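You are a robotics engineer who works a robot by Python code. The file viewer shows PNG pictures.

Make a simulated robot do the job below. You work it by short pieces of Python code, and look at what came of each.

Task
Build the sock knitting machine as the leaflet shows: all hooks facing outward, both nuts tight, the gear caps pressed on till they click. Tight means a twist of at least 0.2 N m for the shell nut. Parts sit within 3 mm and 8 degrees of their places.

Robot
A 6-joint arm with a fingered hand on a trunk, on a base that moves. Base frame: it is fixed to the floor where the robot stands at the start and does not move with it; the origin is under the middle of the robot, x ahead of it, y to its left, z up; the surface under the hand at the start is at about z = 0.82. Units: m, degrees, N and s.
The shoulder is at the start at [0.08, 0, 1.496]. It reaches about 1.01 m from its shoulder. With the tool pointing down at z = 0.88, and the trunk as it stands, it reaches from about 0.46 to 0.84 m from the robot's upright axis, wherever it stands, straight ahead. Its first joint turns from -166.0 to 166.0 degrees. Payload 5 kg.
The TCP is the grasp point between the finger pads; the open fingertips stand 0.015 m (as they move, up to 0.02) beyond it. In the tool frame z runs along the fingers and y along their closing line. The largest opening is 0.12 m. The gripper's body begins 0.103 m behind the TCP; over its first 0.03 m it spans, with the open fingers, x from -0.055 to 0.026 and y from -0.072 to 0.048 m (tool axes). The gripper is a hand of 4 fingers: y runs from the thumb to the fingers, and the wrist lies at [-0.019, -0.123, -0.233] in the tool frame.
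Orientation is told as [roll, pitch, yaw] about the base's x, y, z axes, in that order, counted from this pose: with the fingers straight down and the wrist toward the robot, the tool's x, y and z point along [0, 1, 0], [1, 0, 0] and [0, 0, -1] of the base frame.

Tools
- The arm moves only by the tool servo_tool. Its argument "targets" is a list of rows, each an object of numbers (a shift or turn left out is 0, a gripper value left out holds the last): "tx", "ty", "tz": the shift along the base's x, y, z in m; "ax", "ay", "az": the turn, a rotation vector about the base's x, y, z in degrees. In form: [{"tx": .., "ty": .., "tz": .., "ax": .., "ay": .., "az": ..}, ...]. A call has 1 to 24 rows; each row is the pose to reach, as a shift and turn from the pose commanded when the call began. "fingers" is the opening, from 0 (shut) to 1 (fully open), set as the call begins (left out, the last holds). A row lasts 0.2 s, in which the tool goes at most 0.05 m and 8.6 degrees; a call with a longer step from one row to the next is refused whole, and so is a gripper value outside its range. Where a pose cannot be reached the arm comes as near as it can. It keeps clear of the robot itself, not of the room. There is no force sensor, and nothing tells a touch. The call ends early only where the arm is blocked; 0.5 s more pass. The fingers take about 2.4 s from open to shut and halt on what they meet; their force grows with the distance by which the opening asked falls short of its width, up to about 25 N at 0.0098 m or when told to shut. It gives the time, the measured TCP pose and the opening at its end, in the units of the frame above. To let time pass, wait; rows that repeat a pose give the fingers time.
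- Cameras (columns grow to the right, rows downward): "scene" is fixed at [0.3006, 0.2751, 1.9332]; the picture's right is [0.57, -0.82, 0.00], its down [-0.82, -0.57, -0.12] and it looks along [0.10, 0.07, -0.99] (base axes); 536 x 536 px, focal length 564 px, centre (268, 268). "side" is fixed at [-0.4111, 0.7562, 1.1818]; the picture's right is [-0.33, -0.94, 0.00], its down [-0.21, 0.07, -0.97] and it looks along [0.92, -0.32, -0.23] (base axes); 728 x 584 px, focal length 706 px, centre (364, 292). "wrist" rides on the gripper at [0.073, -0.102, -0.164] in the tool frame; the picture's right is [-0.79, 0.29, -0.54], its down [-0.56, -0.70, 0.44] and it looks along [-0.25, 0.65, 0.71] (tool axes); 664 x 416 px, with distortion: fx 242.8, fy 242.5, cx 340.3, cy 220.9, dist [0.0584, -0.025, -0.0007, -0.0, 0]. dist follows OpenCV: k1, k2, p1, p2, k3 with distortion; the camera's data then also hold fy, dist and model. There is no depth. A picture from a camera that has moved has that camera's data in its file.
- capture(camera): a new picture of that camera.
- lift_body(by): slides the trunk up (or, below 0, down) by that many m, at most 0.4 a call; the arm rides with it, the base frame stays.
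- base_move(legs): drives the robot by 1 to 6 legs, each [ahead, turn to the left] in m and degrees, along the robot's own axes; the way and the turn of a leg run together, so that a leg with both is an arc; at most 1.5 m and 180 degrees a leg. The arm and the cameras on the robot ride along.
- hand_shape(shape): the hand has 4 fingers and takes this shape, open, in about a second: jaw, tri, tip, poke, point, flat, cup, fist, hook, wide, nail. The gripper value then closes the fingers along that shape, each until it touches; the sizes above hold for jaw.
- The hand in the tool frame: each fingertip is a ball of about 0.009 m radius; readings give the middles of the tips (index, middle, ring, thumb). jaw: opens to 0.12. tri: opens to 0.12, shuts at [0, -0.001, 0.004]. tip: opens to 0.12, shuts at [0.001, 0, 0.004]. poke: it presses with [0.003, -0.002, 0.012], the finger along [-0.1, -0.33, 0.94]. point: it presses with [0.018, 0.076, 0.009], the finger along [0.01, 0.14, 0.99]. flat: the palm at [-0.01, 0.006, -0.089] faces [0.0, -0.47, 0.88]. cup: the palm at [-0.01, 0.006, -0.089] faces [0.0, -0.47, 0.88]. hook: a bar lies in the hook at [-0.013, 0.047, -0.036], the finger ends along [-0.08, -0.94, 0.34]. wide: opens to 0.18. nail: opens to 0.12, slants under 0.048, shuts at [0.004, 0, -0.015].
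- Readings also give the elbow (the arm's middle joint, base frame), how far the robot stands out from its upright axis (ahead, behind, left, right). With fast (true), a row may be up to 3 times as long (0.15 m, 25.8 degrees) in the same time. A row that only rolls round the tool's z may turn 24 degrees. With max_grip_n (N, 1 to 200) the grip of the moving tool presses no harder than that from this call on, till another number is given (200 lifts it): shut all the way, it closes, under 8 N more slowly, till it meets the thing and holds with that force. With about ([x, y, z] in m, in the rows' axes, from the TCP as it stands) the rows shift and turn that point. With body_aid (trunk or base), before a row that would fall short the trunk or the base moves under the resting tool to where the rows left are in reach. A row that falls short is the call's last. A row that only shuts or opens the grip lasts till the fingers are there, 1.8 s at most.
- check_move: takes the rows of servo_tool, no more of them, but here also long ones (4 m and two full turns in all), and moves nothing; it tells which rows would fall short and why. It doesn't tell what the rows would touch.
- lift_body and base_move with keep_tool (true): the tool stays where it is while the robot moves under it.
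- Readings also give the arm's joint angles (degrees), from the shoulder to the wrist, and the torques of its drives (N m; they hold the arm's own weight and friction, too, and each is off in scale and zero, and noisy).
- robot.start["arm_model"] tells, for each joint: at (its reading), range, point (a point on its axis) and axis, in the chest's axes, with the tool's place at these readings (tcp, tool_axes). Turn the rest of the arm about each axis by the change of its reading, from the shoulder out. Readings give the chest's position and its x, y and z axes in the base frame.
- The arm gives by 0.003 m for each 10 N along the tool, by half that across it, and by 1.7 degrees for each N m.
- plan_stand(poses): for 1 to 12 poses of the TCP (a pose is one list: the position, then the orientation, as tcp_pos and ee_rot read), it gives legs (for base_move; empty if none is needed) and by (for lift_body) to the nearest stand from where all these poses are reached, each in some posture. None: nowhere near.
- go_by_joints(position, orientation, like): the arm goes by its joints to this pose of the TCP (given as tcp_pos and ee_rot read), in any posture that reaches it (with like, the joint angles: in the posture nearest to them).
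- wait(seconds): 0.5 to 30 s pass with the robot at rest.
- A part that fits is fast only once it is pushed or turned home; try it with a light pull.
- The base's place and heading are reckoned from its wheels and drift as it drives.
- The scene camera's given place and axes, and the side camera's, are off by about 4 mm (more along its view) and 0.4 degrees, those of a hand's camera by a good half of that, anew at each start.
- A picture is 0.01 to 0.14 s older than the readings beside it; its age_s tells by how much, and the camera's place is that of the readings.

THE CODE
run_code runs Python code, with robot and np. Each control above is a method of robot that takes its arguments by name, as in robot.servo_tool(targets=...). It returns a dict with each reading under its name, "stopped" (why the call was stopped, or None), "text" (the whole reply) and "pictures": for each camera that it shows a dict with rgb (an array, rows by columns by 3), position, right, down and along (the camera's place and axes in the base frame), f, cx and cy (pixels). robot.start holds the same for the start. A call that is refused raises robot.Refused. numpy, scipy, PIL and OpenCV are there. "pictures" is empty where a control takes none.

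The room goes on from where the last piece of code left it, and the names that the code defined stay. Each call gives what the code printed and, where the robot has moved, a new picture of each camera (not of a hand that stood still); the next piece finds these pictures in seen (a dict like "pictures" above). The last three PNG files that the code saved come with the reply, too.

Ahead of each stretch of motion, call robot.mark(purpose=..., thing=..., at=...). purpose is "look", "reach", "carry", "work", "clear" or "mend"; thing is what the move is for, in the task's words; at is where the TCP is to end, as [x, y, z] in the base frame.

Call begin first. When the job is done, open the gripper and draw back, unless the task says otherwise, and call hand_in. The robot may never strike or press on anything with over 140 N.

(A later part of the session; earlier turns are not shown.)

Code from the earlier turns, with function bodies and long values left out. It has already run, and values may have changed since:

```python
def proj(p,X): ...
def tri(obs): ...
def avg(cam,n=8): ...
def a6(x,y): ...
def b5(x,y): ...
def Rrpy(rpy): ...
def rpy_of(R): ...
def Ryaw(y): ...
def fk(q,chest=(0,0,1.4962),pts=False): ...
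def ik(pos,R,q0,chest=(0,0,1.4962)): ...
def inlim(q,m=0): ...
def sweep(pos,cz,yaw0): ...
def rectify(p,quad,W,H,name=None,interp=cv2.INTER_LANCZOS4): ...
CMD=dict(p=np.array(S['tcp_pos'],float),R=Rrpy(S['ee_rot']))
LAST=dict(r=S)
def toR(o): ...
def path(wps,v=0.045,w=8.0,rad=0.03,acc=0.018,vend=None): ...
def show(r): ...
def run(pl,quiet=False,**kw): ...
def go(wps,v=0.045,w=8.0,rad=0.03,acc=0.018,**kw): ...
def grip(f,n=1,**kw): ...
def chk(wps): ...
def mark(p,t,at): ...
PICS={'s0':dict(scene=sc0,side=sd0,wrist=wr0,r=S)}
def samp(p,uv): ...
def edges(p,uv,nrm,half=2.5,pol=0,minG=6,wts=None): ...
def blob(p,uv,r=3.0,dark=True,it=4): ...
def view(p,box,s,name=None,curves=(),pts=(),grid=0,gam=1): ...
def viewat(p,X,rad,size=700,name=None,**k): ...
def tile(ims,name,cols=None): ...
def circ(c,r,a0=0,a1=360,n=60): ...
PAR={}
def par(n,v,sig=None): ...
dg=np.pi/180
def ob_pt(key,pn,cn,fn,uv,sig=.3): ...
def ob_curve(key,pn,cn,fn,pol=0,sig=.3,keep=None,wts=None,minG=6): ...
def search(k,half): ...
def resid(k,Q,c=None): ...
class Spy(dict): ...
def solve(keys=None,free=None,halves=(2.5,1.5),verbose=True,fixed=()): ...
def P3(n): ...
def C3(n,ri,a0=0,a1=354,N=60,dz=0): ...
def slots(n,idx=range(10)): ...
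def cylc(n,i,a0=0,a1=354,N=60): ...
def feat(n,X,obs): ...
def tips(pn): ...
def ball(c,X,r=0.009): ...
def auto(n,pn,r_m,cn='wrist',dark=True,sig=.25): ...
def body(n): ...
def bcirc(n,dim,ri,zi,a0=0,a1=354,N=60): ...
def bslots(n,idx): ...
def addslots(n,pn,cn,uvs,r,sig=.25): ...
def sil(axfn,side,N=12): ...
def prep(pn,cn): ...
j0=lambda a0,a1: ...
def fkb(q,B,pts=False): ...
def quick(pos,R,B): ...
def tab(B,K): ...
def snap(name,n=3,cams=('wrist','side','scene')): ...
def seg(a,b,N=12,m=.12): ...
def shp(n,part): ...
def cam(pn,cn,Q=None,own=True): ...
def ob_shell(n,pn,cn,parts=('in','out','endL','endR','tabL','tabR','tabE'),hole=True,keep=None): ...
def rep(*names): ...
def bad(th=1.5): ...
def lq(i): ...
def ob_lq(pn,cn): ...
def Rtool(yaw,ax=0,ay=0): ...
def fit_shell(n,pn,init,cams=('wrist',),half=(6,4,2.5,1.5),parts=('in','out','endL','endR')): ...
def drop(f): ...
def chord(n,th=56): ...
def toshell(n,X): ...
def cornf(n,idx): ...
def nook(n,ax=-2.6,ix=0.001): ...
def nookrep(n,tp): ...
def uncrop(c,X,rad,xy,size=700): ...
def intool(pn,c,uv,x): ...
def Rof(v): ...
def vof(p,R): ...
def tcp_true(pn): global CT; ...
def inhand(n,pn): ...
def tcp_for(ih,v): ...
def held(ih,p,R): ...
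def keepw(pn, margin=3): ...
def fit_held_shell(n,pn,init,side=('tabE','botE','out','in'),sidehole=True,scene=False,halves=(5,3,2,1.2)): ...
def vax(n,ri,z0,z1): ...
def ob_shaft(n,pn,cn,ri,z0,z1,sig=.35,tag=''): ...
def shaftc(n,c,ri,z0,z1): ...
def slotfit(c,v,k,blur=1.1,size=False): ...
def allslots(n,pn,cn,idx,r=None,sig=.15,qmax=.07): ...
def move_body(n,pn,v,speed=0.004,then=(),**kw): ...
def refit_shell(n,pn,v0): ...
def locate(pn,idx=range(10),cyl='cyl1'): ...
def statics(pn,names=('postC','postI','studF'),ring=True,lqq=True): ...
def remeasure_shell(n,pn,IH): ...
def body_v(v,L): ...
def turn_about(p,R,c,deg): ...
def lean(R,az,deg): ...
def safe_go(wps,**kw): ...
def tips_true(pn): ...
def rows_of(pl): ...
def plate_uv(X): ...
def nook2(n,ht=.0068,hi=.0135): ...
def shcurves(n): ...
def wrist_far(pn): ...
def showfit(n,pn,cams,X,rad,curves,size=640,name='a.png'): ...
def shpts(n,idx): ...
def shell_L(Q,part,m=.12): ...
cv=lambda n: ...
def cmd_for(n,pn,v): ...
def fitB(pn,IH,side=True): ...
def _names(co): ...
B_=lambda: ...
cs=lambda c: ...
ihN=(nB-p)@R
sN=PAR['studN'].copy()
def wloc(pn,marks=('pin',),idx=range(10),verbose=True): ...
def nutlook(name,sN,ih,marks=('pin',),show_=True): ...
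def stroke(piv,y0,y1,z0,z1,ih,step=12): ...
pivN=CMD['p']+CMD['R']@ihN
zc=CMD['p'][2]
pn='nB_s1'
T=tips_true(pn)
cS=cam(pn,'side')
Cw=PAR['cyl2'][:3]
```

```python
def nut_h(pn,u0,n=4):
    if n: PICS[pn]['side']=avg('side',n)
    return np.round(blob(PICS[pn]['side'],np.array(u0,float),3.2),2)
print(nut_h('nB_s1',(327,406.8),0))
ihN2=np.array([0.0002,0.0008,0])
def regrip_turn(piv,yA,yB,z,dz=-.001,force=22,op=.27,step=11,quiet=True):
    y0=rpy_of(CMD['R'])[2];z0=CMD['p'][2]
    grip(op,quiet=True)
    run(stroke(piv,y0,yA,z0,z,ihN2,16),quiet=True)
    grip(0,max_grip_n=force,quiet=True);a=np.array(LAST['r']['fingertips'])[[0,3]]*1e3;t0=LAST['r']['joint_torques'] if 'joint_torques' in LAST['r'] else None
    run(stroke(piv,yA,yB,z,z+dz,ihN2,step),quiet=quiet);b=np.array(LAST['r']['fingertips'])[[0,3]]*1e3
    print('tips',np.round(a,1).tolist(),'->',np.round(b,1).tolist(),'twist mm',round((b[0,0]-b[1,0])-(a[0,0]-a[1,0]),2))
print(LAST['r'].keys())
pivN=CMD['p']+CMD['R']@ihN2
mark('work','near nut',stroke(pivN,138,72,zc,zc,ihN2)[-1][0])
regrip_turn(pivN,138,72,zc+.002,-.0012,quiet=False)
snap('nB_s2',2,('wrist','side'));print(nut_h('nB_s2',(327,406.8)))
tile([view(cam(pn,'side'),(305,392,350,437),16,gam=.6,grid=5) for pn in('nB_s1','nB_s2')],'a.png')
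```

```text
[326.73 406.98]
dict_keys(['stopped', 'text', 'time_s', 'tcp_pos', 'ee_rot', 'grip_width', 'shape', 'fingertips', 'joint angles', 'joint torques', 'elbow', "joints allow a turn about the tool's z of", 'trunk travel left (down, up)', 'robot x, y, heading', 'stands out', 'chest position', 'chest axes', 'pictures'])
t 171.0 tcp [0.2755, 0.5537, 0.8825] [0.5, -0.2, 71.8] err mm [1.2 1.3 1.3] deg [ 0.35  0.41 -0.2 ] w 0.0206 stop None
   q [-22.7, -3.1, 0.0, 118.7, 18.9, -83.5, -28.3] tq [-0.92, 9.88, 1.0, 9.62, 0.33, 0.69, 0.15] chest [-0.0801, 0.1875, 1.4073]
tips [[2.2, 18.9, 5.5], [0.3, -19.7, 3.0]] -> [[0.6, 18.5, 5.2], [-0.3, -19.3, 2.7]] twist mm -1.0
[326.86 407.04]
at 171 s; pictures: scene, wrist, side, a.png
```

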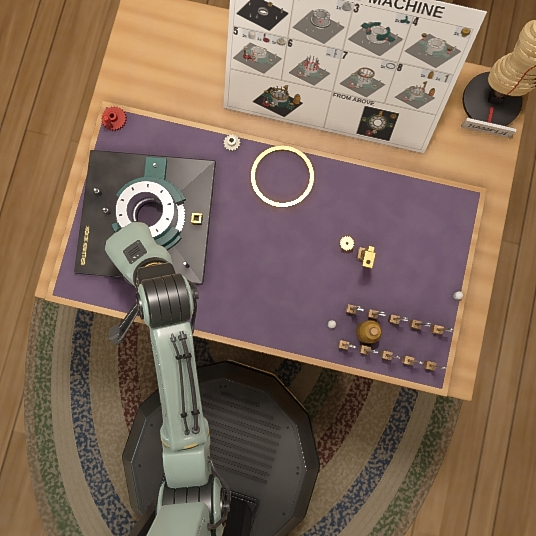

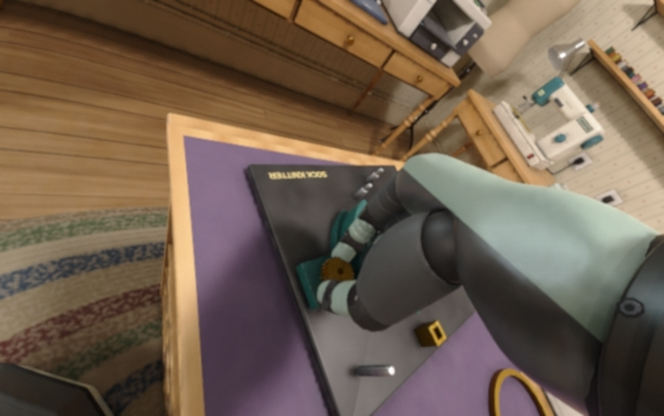

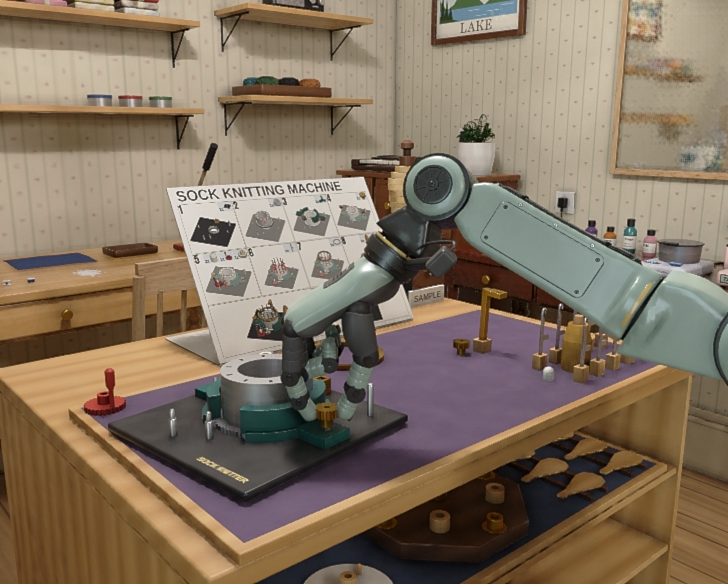

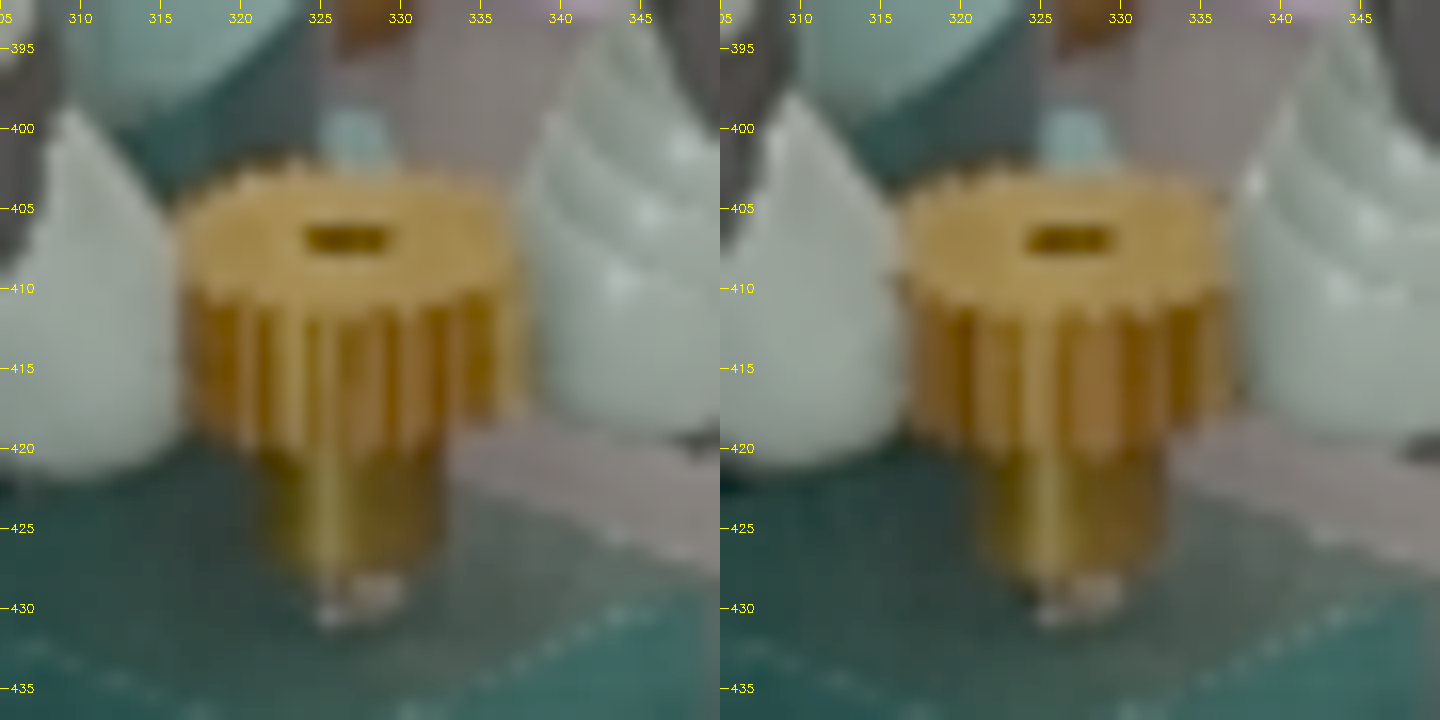

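```python
def lin(a): return (a/255.)**2.2
def edges_n(pn):
    a=PICS[pn]['side']['rgb'].astype(float);out=[]
    for cols,r0,r1,ch in((slice(326,330),424,430,lambda x:x[...,2]),(slice(322,325),424,431,lambda x:x[...,0]-x[...,1]),(slice(330,332),424,431,lambda x:x[...,0]-x[...,2]),(slice(334,337),415,423,lambda x:x[...,2]),(slice(329,334),399,406,lambda x:x[...,0]-x[...,2]),(slice(320,334),408,415,lambda x:x[...,2])):
        v=ch(a[r0:r1,cols]).mean(1);f=(v-v[-1])/(v[0]-v[-1]);out.append(r0+f.sum())
    return np.round(out,2)
for pn in('nB_on','nB_on2','nB_s1','nB_s2'): print(pn,edges_n(pn))
for pn in('nB_s1','nB_s2'):
    a=PICS[pn]['side']['rgb'].astype(float);print(np.round(a[423:433,326:330].mean(1)).T);print(np.round(a[403:411,325:329].mean(1)).T)
```

```text
nB_on [424.1  427.53 425.97 415.89 401.6  412.28]
nB_on2 [427.35 429.84 427.47 418.31 403.5  426.85]
nB_s1 [427.64 428.02 427.65 417.82 402.97 411.01]
nB_s2 [427.57 428.33 427.84 417.87 403.1  411.17]
[[54. 57. 59. 58. 54. 65. 58. 43. 23. 23.]
 [40. 43. 44. 44. 42. 58. 54. 46. 32. 36.]
 [ 8. 10. 12. 15. 20. 42. 45. 38. 26. 30.]]
[[119. 126. 124.  62.  63. 124. 126. 122.]
 [100.  99.  97.  38.  39.  96.  97.  92.]
 [ 59.  48.  48.   0.   0.  47.  43.  40.]]
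[[59. 63. 66. 66. 63. 68. 59. 44. 24. 24.]
 [41. 44. 48. 48. 48. 58. 54. 46. 33. 37.]
 [ 8. 10. 12. 14. 21. 39. 42. 37. 26. 31.]]
[[111. 121. 124.  64.  60. 119. 124. 124.]
 [ 95.  94.  98.  40.  36.  93.  96.  94.]
 [ 58.  46.  49.   0.   0.  44.  42.  40.]]
at 171 s; pictures: none, as the robot has not moved
```

```python
pc=CMD['p'].copy();Rc=CMD['R'].copy()
mark('work','near nut',pc+[0,0,.0035])
run([(pc+[0,0,.002],Rc),(pc+[0,0,.0035],Rc)])
snap('nB_pull',2,('wrist','side'));print(nut_h('nB_pull',(327,406)),edges_n('nB_pull'),np.round(np.array(LAST['r']['fingertips'])[[0,3]]*1e3,1))
tile([view(cam(pn,'side'),(305,392,350,437),16,gam=.6,grid=5) for pn in('nB_s2','nB_pull')],'a.png')
```

```text
t 171.7 tcp [0.2754, 0.5536, 0.8823] [0.4, -0.1, 72.0] err mm [ 1.1  1.2 -2.4] deg [0.22 0.35 0.  ] w 0.0206 stop None
   q [-22.7, -3.2, 0.0, 119.1, 18.9, -83.6, -28.5] tq [-0.46, 10.62, 1.23, 12.03, 0.88, 0.48, 0.26] chest [-0.0787, 0.187, 1.4099]
[326.9  407.03] [427.53 428.28 427.71 418.26 403.06 411.27] [[  0.8  19.2   5.4]
 [ -0.3 -19.3   2.7]]
at 172 s; pictures: scene, wrist, side, a.png
```

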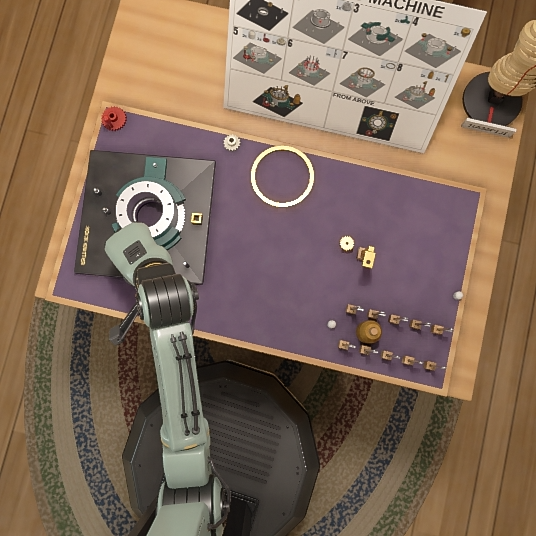

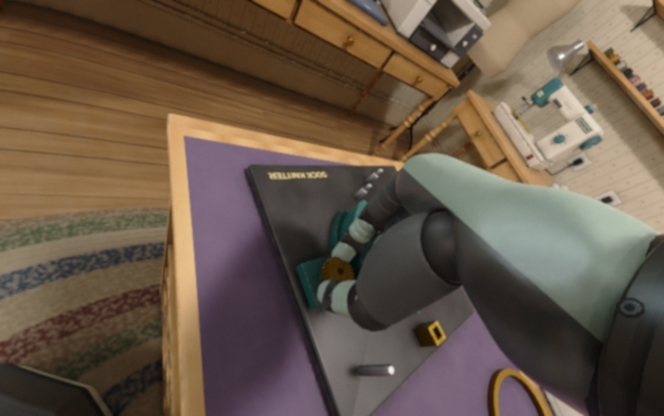

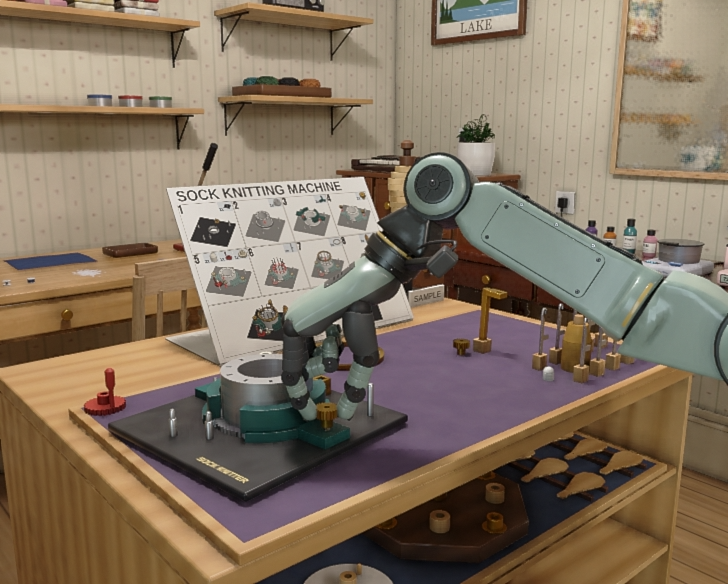

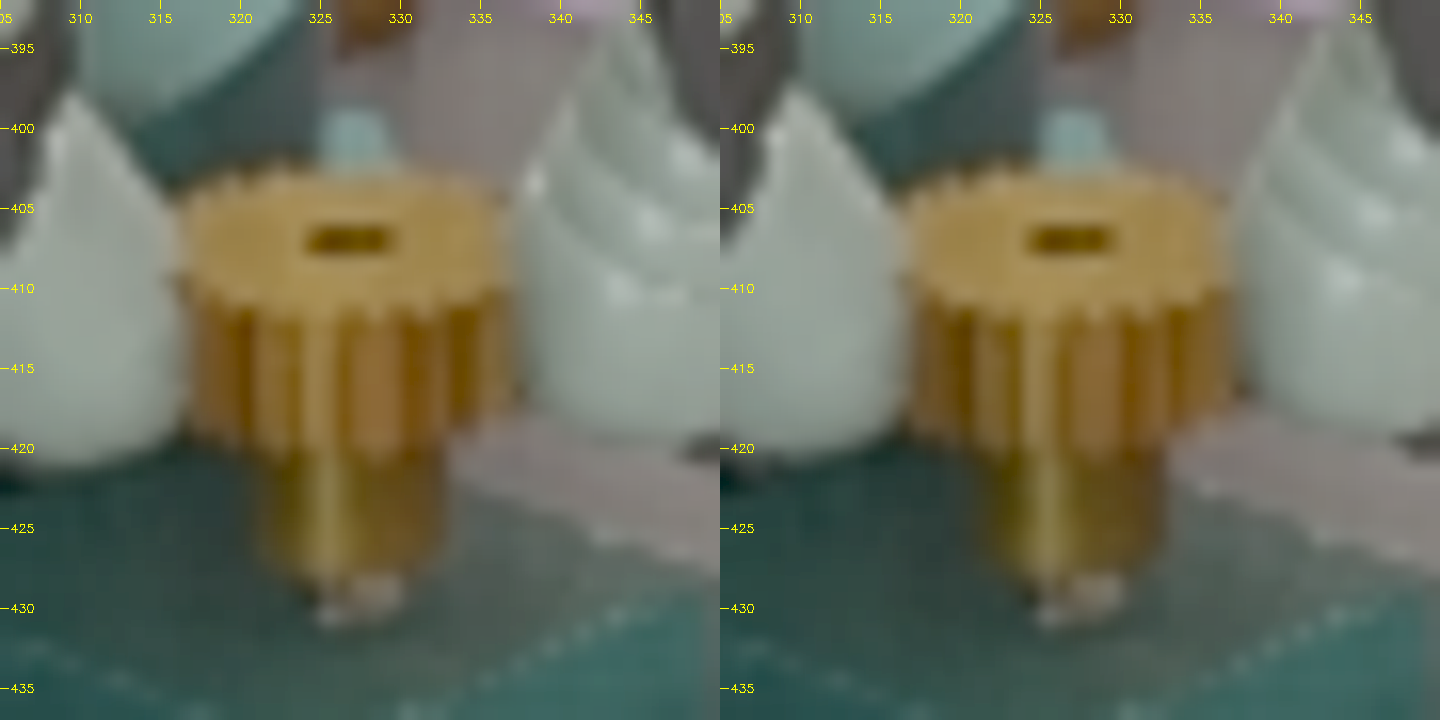

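```python
pivN=pivN+np.array([.0005,.0004,0])
mark('work','near nut',stroke(pivN,138,70,zc,zc,ihN2)[-1][0])
for k in(3,4):
    regrip_turn(pivN,139,70,zc+.0022,-.0005,quiet=False,force=18)
    pn='nB_s%d'%k;snap(pn,1,('wrist','side'));print(nut_h(pn,(327,407.2)),edges_n(pn))
tile([view(cam(pn,'side'),(308,395,346,435),13,gam=.6,grid=5) for pn in('nB_s1','nB_s2','nB_s3','nB_s4')],'a.png')
```

```text
t 177.7 tcp [0.2756, 0.5528, 0.883] [0.1, -0.2, 70.0] err mm [ 0.8 -0.   0.9] deg [0.22 0.03 0.  ] w 0.0191 stop None
   q [-23.4, -3.4, 0.0, 119.3, 17.4, -82.8, -26.2] tq [-0.25, 8.72, 0.83, 10.37, 0.67, 0.54, 0.13] chest [-0.0791, 0.1865, 1.4104]
tips [[1.2, 19.1, 5.0], [-0.2, -20.5, 2.6]] -> [[2.2, 17.7, 5.1], [-1.5, -19.9, 3.9]] twist mm 2.3
[326.71 407.15] [427.92 428.22 427.85 418.47 403.27 411.53]
t 184.0 tcp [0.2761, 0.5522, 0.8825] [0.6, -0.1, 69.8] err mm [ 1.3 -0.6  0.4] deg [ 0.3   0.53 -0.2 ] w 0.0207 stop None
   q [-23.0, -3.3, 0.0, 119.1, 17.8, -82.9, -26.2] tq [-0.63, 9.72, 0.8, 11.08, 0.66, 1.02, 0.2] chest [-0.0791, 0.1865, 1.4104]
tips [[2.6, 19.7, 4.8], [-0.3, -19.3, 3.3]] -> [[2.6, 19.7, 4.8], [-0.3, -19.3, 3.3]] twist mm 0.0
[326.85 407.34] [427.73 428.26 428.08 418.47 403.39 412.14]
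at 184 s; pictures: scene, wrist, side, a.png
```

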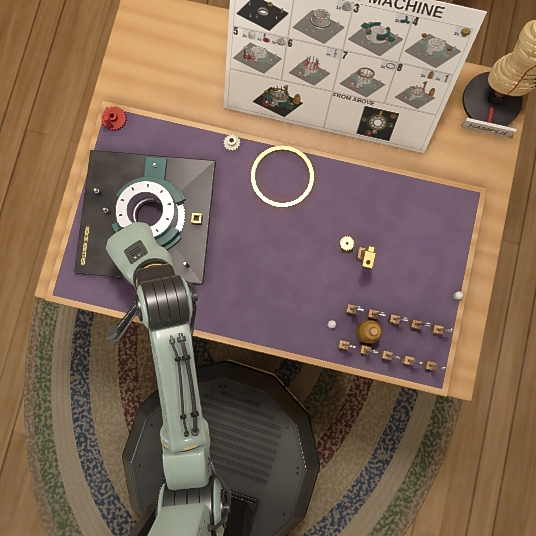

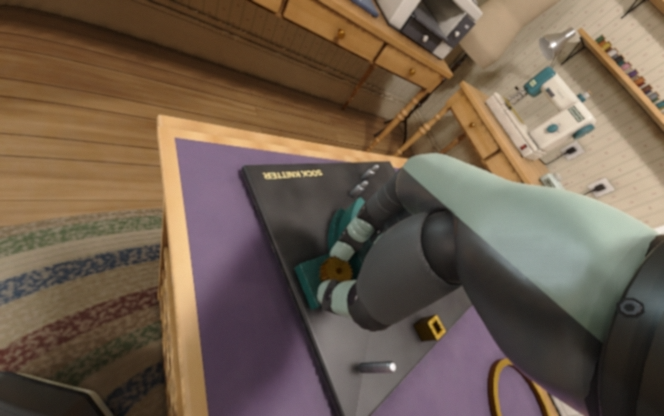

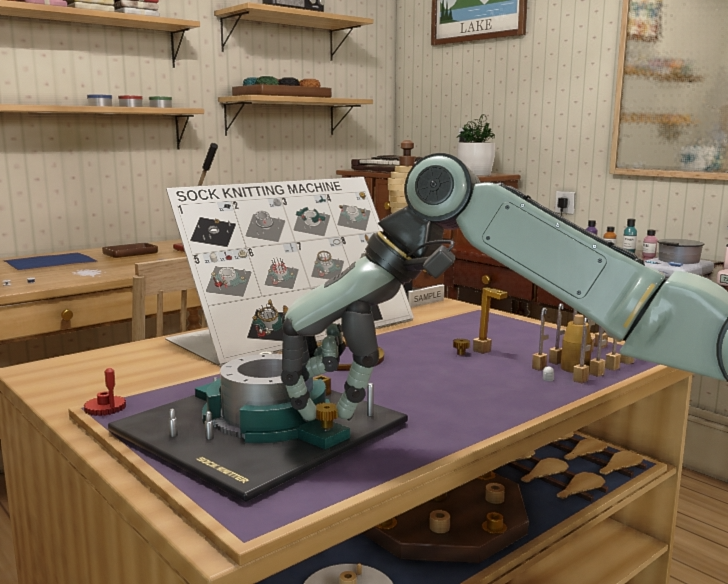

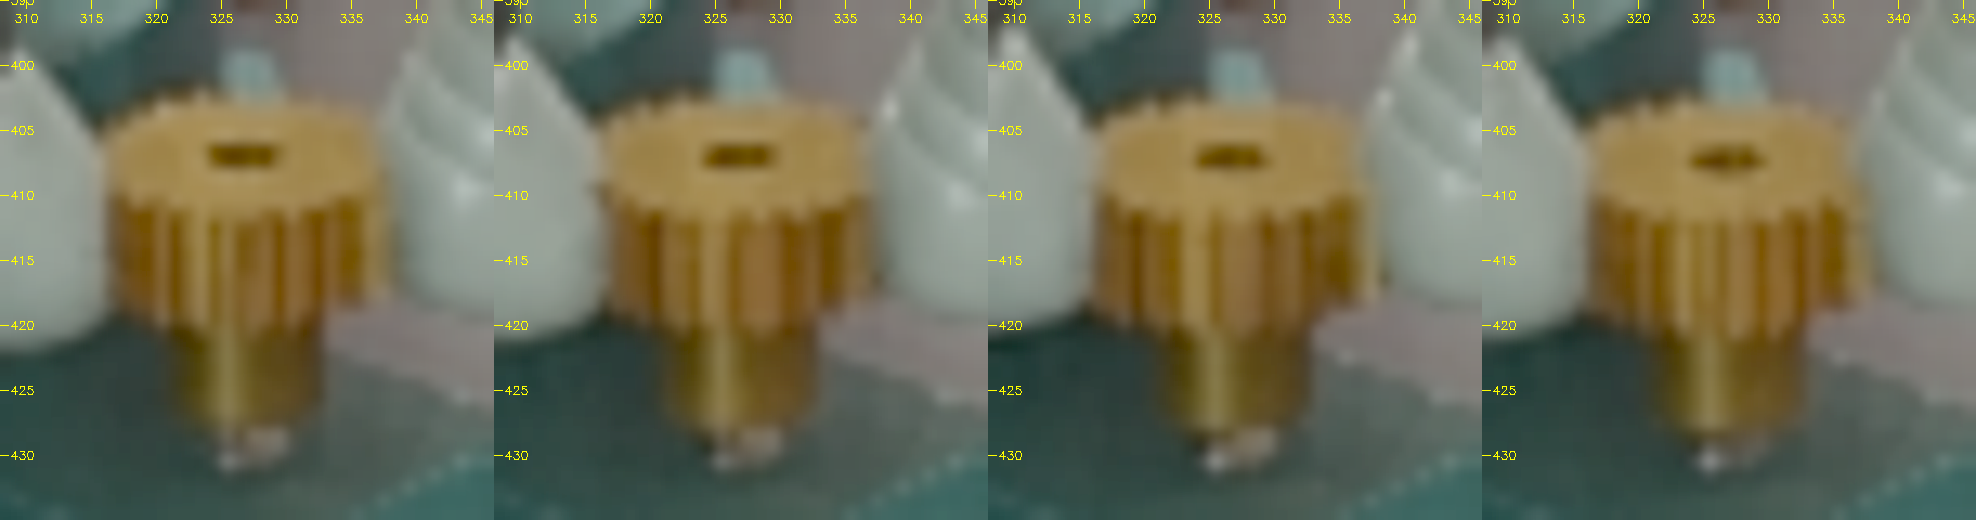

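```python
print(pivN,PAR['studN'][:2]-[.0023,-.0012])
def roll_loop(piv,yaw,z0,z1,tipI,tipT,near=True,pre=.002,Ri=.0202,Rt=.0213,ain=50,aout=62,first=False):
    R=Ryaw(yaw);P=[]
    aI=np.linspace(aout,-ain,6) if near else np.linspace(ain,-aout,6)
    aT=np.linspace(ain,-aout,6) if near else np.linspace(aout,-ain,6)
    ramp=np.array([.3,1,1,1,1,.4])
    A=[(Ri-pre*k)*np.array([np.sin(a*dg),np.cos(a*dg)])-tipI[:2] for a,k in zip(aI,ramp)]
    Bq=[-(Rt-pre*k)*np.array([np.sin(a*dg),np.cos(a*dg)])-tipT[:2] for a,k in zip(aT,ramp)]
    P=A+[(A[-1]+Bq[0])/2]+Bq+[(Bq[-1]+A[0])/2]
    return [(np.r_[(np.r_[piv[:2],0]+R@np.r_[q,0])[:2],z0+(z1-z0)*(i+1)/len(P)],R) for i,q in enumerate(P)]
mark('work','near nut',[*pivN[:2],zc])
grip(.27,quiet=True);F=np.array(LAST['r']['fingertips']);tipI,tipT=F[0],F[3];print(F[[0,3]]*1e3)
pivR=np.r_[(pivN[:2]+PAR['studN'][:2]-[.0023,-.0012])/2,0]
lp=roll_loop(pivR,120,zc+.0015,zc+.0007,tipI,tipT)
print(np.round([(p-pivR)@Ryaw(120)*1e3 for p,_ in lp],1)[:,:2].tolist())
back=stroke(pivR,70,120,CMD['p'][2],zc+.0015,(tipI+tipT)/2,16)
mid=(back[-1][0]+lp[-1][0])/2;mid[2]=zc+.0015;e=lp[-1][0].copy();e[2]=zc+.0015
run(back+[(mid,Ryaw(120)),(e,Ryaw(120))]+lp)
pn='nB_r1';snap(pn,1,('wrist','side'));print(nut_h(pn,(327,408)),edges_n(pn))
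tile([view(cam(pn,'side'),(300,390,350,440),14,gam=.6,grid=5) for pn in('nB_s4','nB_r1')],'a.png')
```

```text
[0.2749 0.5536 0.8804] [0.2738 0.5541]
[[  0.9  25.    5.3]
 [  0.1 -26.4   3.5]]
[[16.4, -15.8], [10.7, -11.0], [4.5, -7.6], [-2.5, -6.9], [-9.3, -8.9], [-15.8, -12.5], [-15.9, 0.3], [-16.0, 13.1], [-9.0, 9.3], [-1.8, 7.2], [5.6, 8.0], [12.2, 11.5], [18.0, 16.8], [17.2, 0.5]]
t 190.0 tcp [0.2601, 0.5453, 0.8823] [0.3, -0.1, 120.0] err mm [ 0.9 -0.4  1.2] deg [-0.06  0.31  0.  ] w 0.0278 stop None
   q [-17.4, 7.4, 0.0, 106.5, 38.9, -106.3, -71.2] tq [-0.94, 14.39, 0.79, 9.33, 1.17, 0.19, 0.19] chest [-0.0788, 0.1861, 1.4104]
[326.13 410.53] [429.   433.   428.13 418.78 403.29 410.81]
at 190 s; pictures: scene, wrist, side, a.png
```

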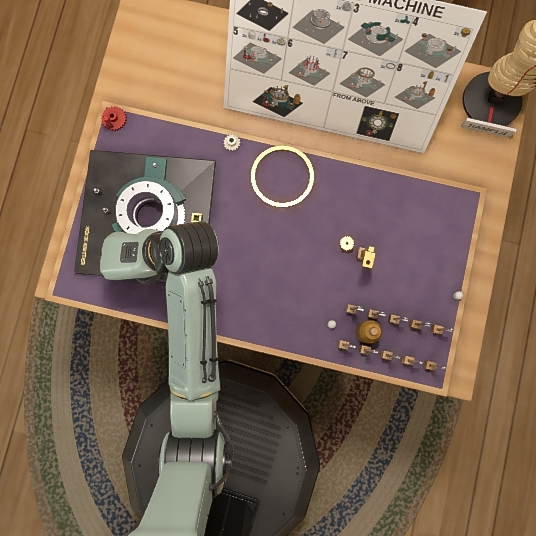

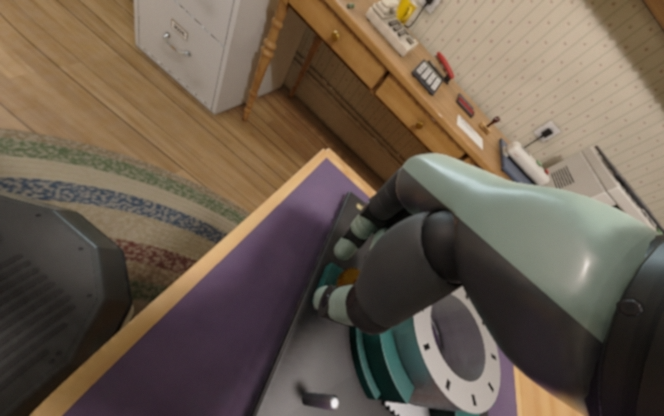

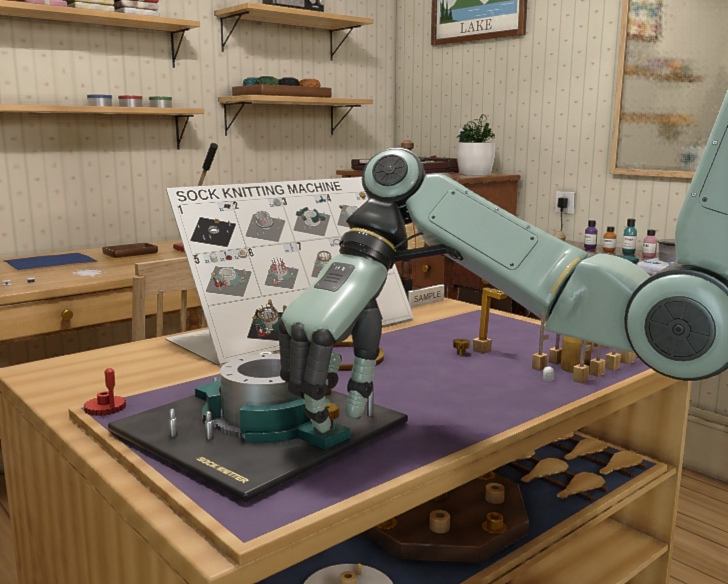

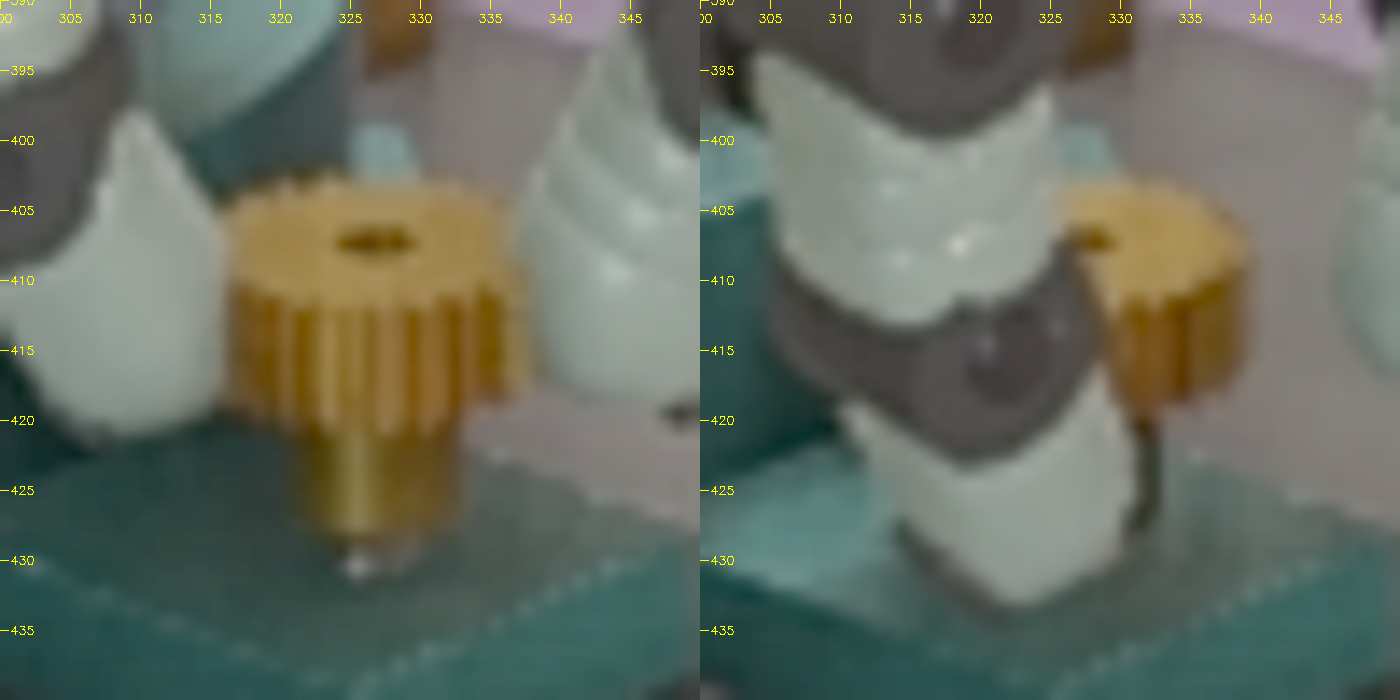

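```python
lp=roll_loop(pivR,120,zc+.0005,zc,tipI,tipT,pre=.004)
def rd(): print('  tips',np.round(np.array(LAST['r']['fingertips'])[[0,3]]*1e3,1).tolist(),'err tool',np.round((np.array(LAST['r']['tcp_pos'])-CMD['p'])@CMD['R']*1e3,1),'tq',LAST['r']['joint torques'])
rd()
run(lp[:4],quiet=True);rd();snap('nB_r2a',1,('wrist','side'))
run(lp[4:10],quiet=True);rd();snap('nB_r2b',1,('wrist','side'))
run(lp[10:13],quiet=True);rd();snap('nB_r2c',1,('wrist','side'))
ims=[view(cam(pn,'side'),(295,385,355,440),10,gam=.6,grid=5) for pn in('nB_r2a','nB_r2b','nB_r2c')]
for pn in('nB_r2a','nB_r2b','nB_r2c'): prep(pn,'wrist');ims.append(view(cam(pn,'wrist'),(300,230,380,310),7.5,gam=.6,grid=10))
tile(ims,'a.png',3)
```

```text
tips [[0.9, 25.0, 5.3], [0.1, -25.5, 4.1]] err tool [-0.6 -0.8 -1.2] tq [-0.94, 14.39, 0.79, 9.33, 1.17, 0.19, 0.19]
  tips [[-0.1, 27.1, 5.2], [-0.1, -26.3, 3.5]] err tool [2.3 0.9 0.1] tq [0.48, 15.0, 0.97, 10.2, 0.74, 0.37, 0.09]
  tips [[0.8, 24.8, 5.0], [-1.3, -29.7, 4.2]] err tool [-1.  -1.4  0.3] tq [-2.64, 14.31, 1.14, 9.64, 2.02, 0.16, 0.35]
  tips [[0.8, 24.8, 5.0], [3.9, -21.0, 2.2]] err tool [ 0.4 -0.6  0.2] tq [-0.4, 14.78, 1.32, 10.09, 1.47, 0.78, 0.15]
at 194 s; pictures: scene, wrist, side, a.png
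```

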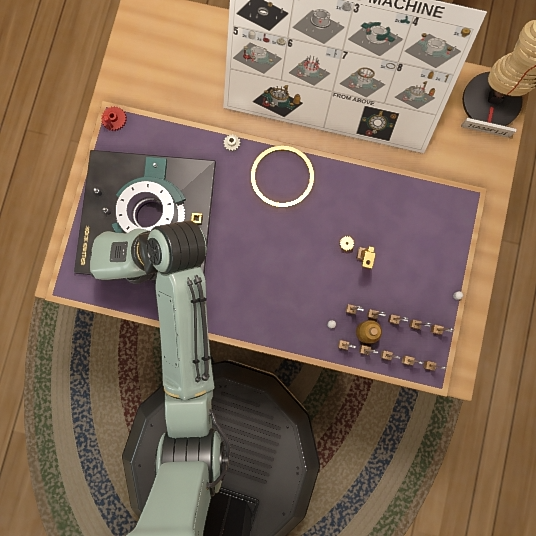

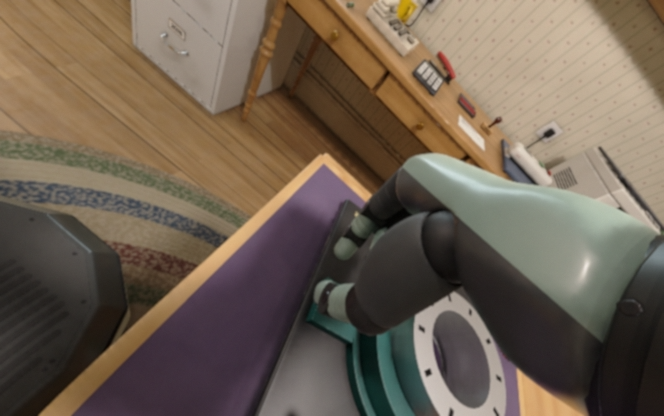

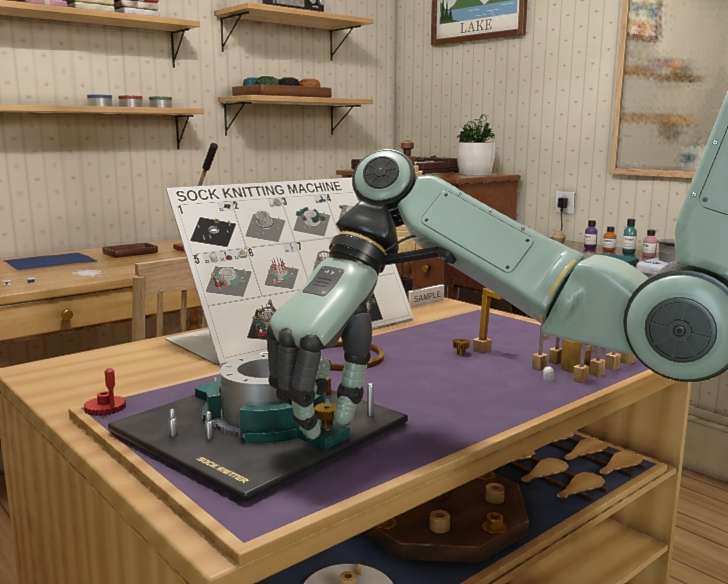

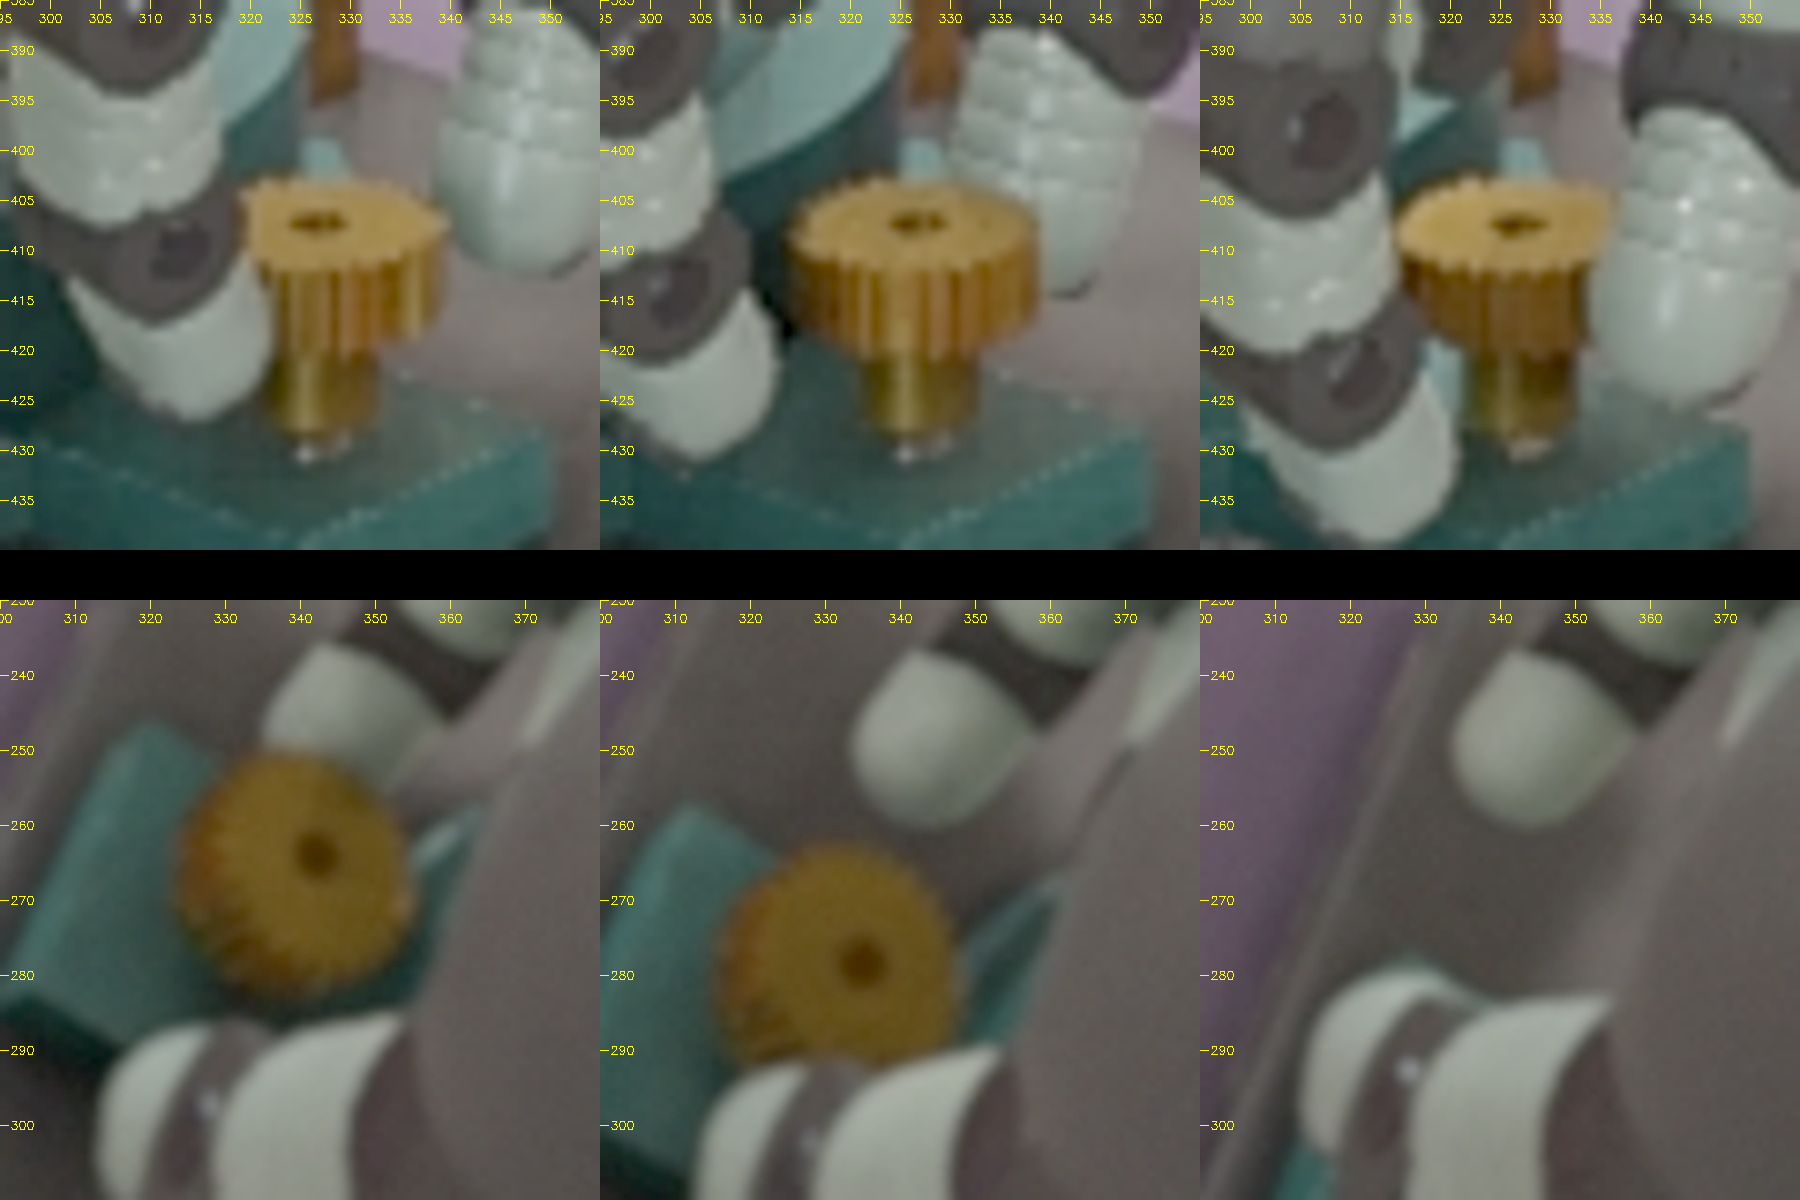

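```python
mark('work','near nut',stroke(pivN,138,70,zc,zc,ihN2)[-1][0])
st=stroke(pivR,120,139,zc+.0015,zc+.0015,ihN2,10);e=lp[13][0].copy()
run([(e,Ryaw(120)),((e+st[0][0])/2,Ryaw(124))]+st,quiet=True);rd()
grip(0,max_grip_n=22,quiet=True);rd()
run(stroke(pivR,139,88,zc+.0015,zc+.001,ihN2,11),quiet=True);rd()
S=[avg('side',3)]
for y in(83,78,73,69):
    run(stroke(pivR,rpy_of(CMD['R'])[2],y,zc+.001,zc+.001,ihN2,11)[-1:],quiet=True);rd();S.append(avg('side',3))
snap('nB_s5',1,('wrist','side'));print(nut_h('nB_s5',(327,407.4)),edges_n('nB_s5'))
tile([view(s,(312,400,342,424),22,gam=.7,grid=2) for s in S]+[view(PICS['nB_s4']['side'],(312,400,342,424),22,gam=.7,grid=2)],'a.png',3)
```

```text
tips [[0.8, 24.8, 5.0], [-0.3, -26.4, 4.2]] err tool [ 0.1 -0.7  1.5] tq [-0.68, 16.38, 1.0, 9.53, 1.29, -0.19, 0.2]
  tips [[2.6, 19.2, 4.1], [0.2, -19.0, 3.4]] err tool [-0.  -1.1  1.9] tq [-0.18, 17.2, 0.79, 8.74, 1.44, -0.32, 0.19]
  tips [[1.9, 18.3, 5.4], [-0.3, -18.3, 2.7]] err tool [-0.6 -0.2  1.3] tq [-0.8, 11.78, 1.07, 10.92, 1.49, 1.1, 0.23]
  tips [[2.3, 18.5, 4.3], [0.0, -17.9, 2.8]] err tool [-0.8 -0.2  1.3] tq [-1.05, 12.35, 0.67, 10.71, 1.43, 1.13, 0.21]
  tips [[2.3, 18.5, 4.3], [0.0, -17.9, 2.8]] err tool [-0.8 -0.1  1.3] tq [-0.61, 11.16, 0.9, 10.64, 1.2, 1.14, 0.2]
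  tips [[2.3, 18.5, 4.3], [0.0, -17.9, 2.8]] err tool [-0.9  0.   1.1] tq [-1.78, 11.02, 1.11, 11.72, 1.62, 1.3, 0.38]
  tips [[2.3, 18.5, 4.3], [1.2, -19.8, 3.6]] err tool [-0.9 -0.   1.1] tq [-2.2, 10.42, 0.56, 11.54, 1.57, 1.06, 0.39]
[326.6  407.79] [428.6  428.49 428.19 418.67 403.65 414.34]
at 200 s; pictures: scene, wrist, side, a.png
```

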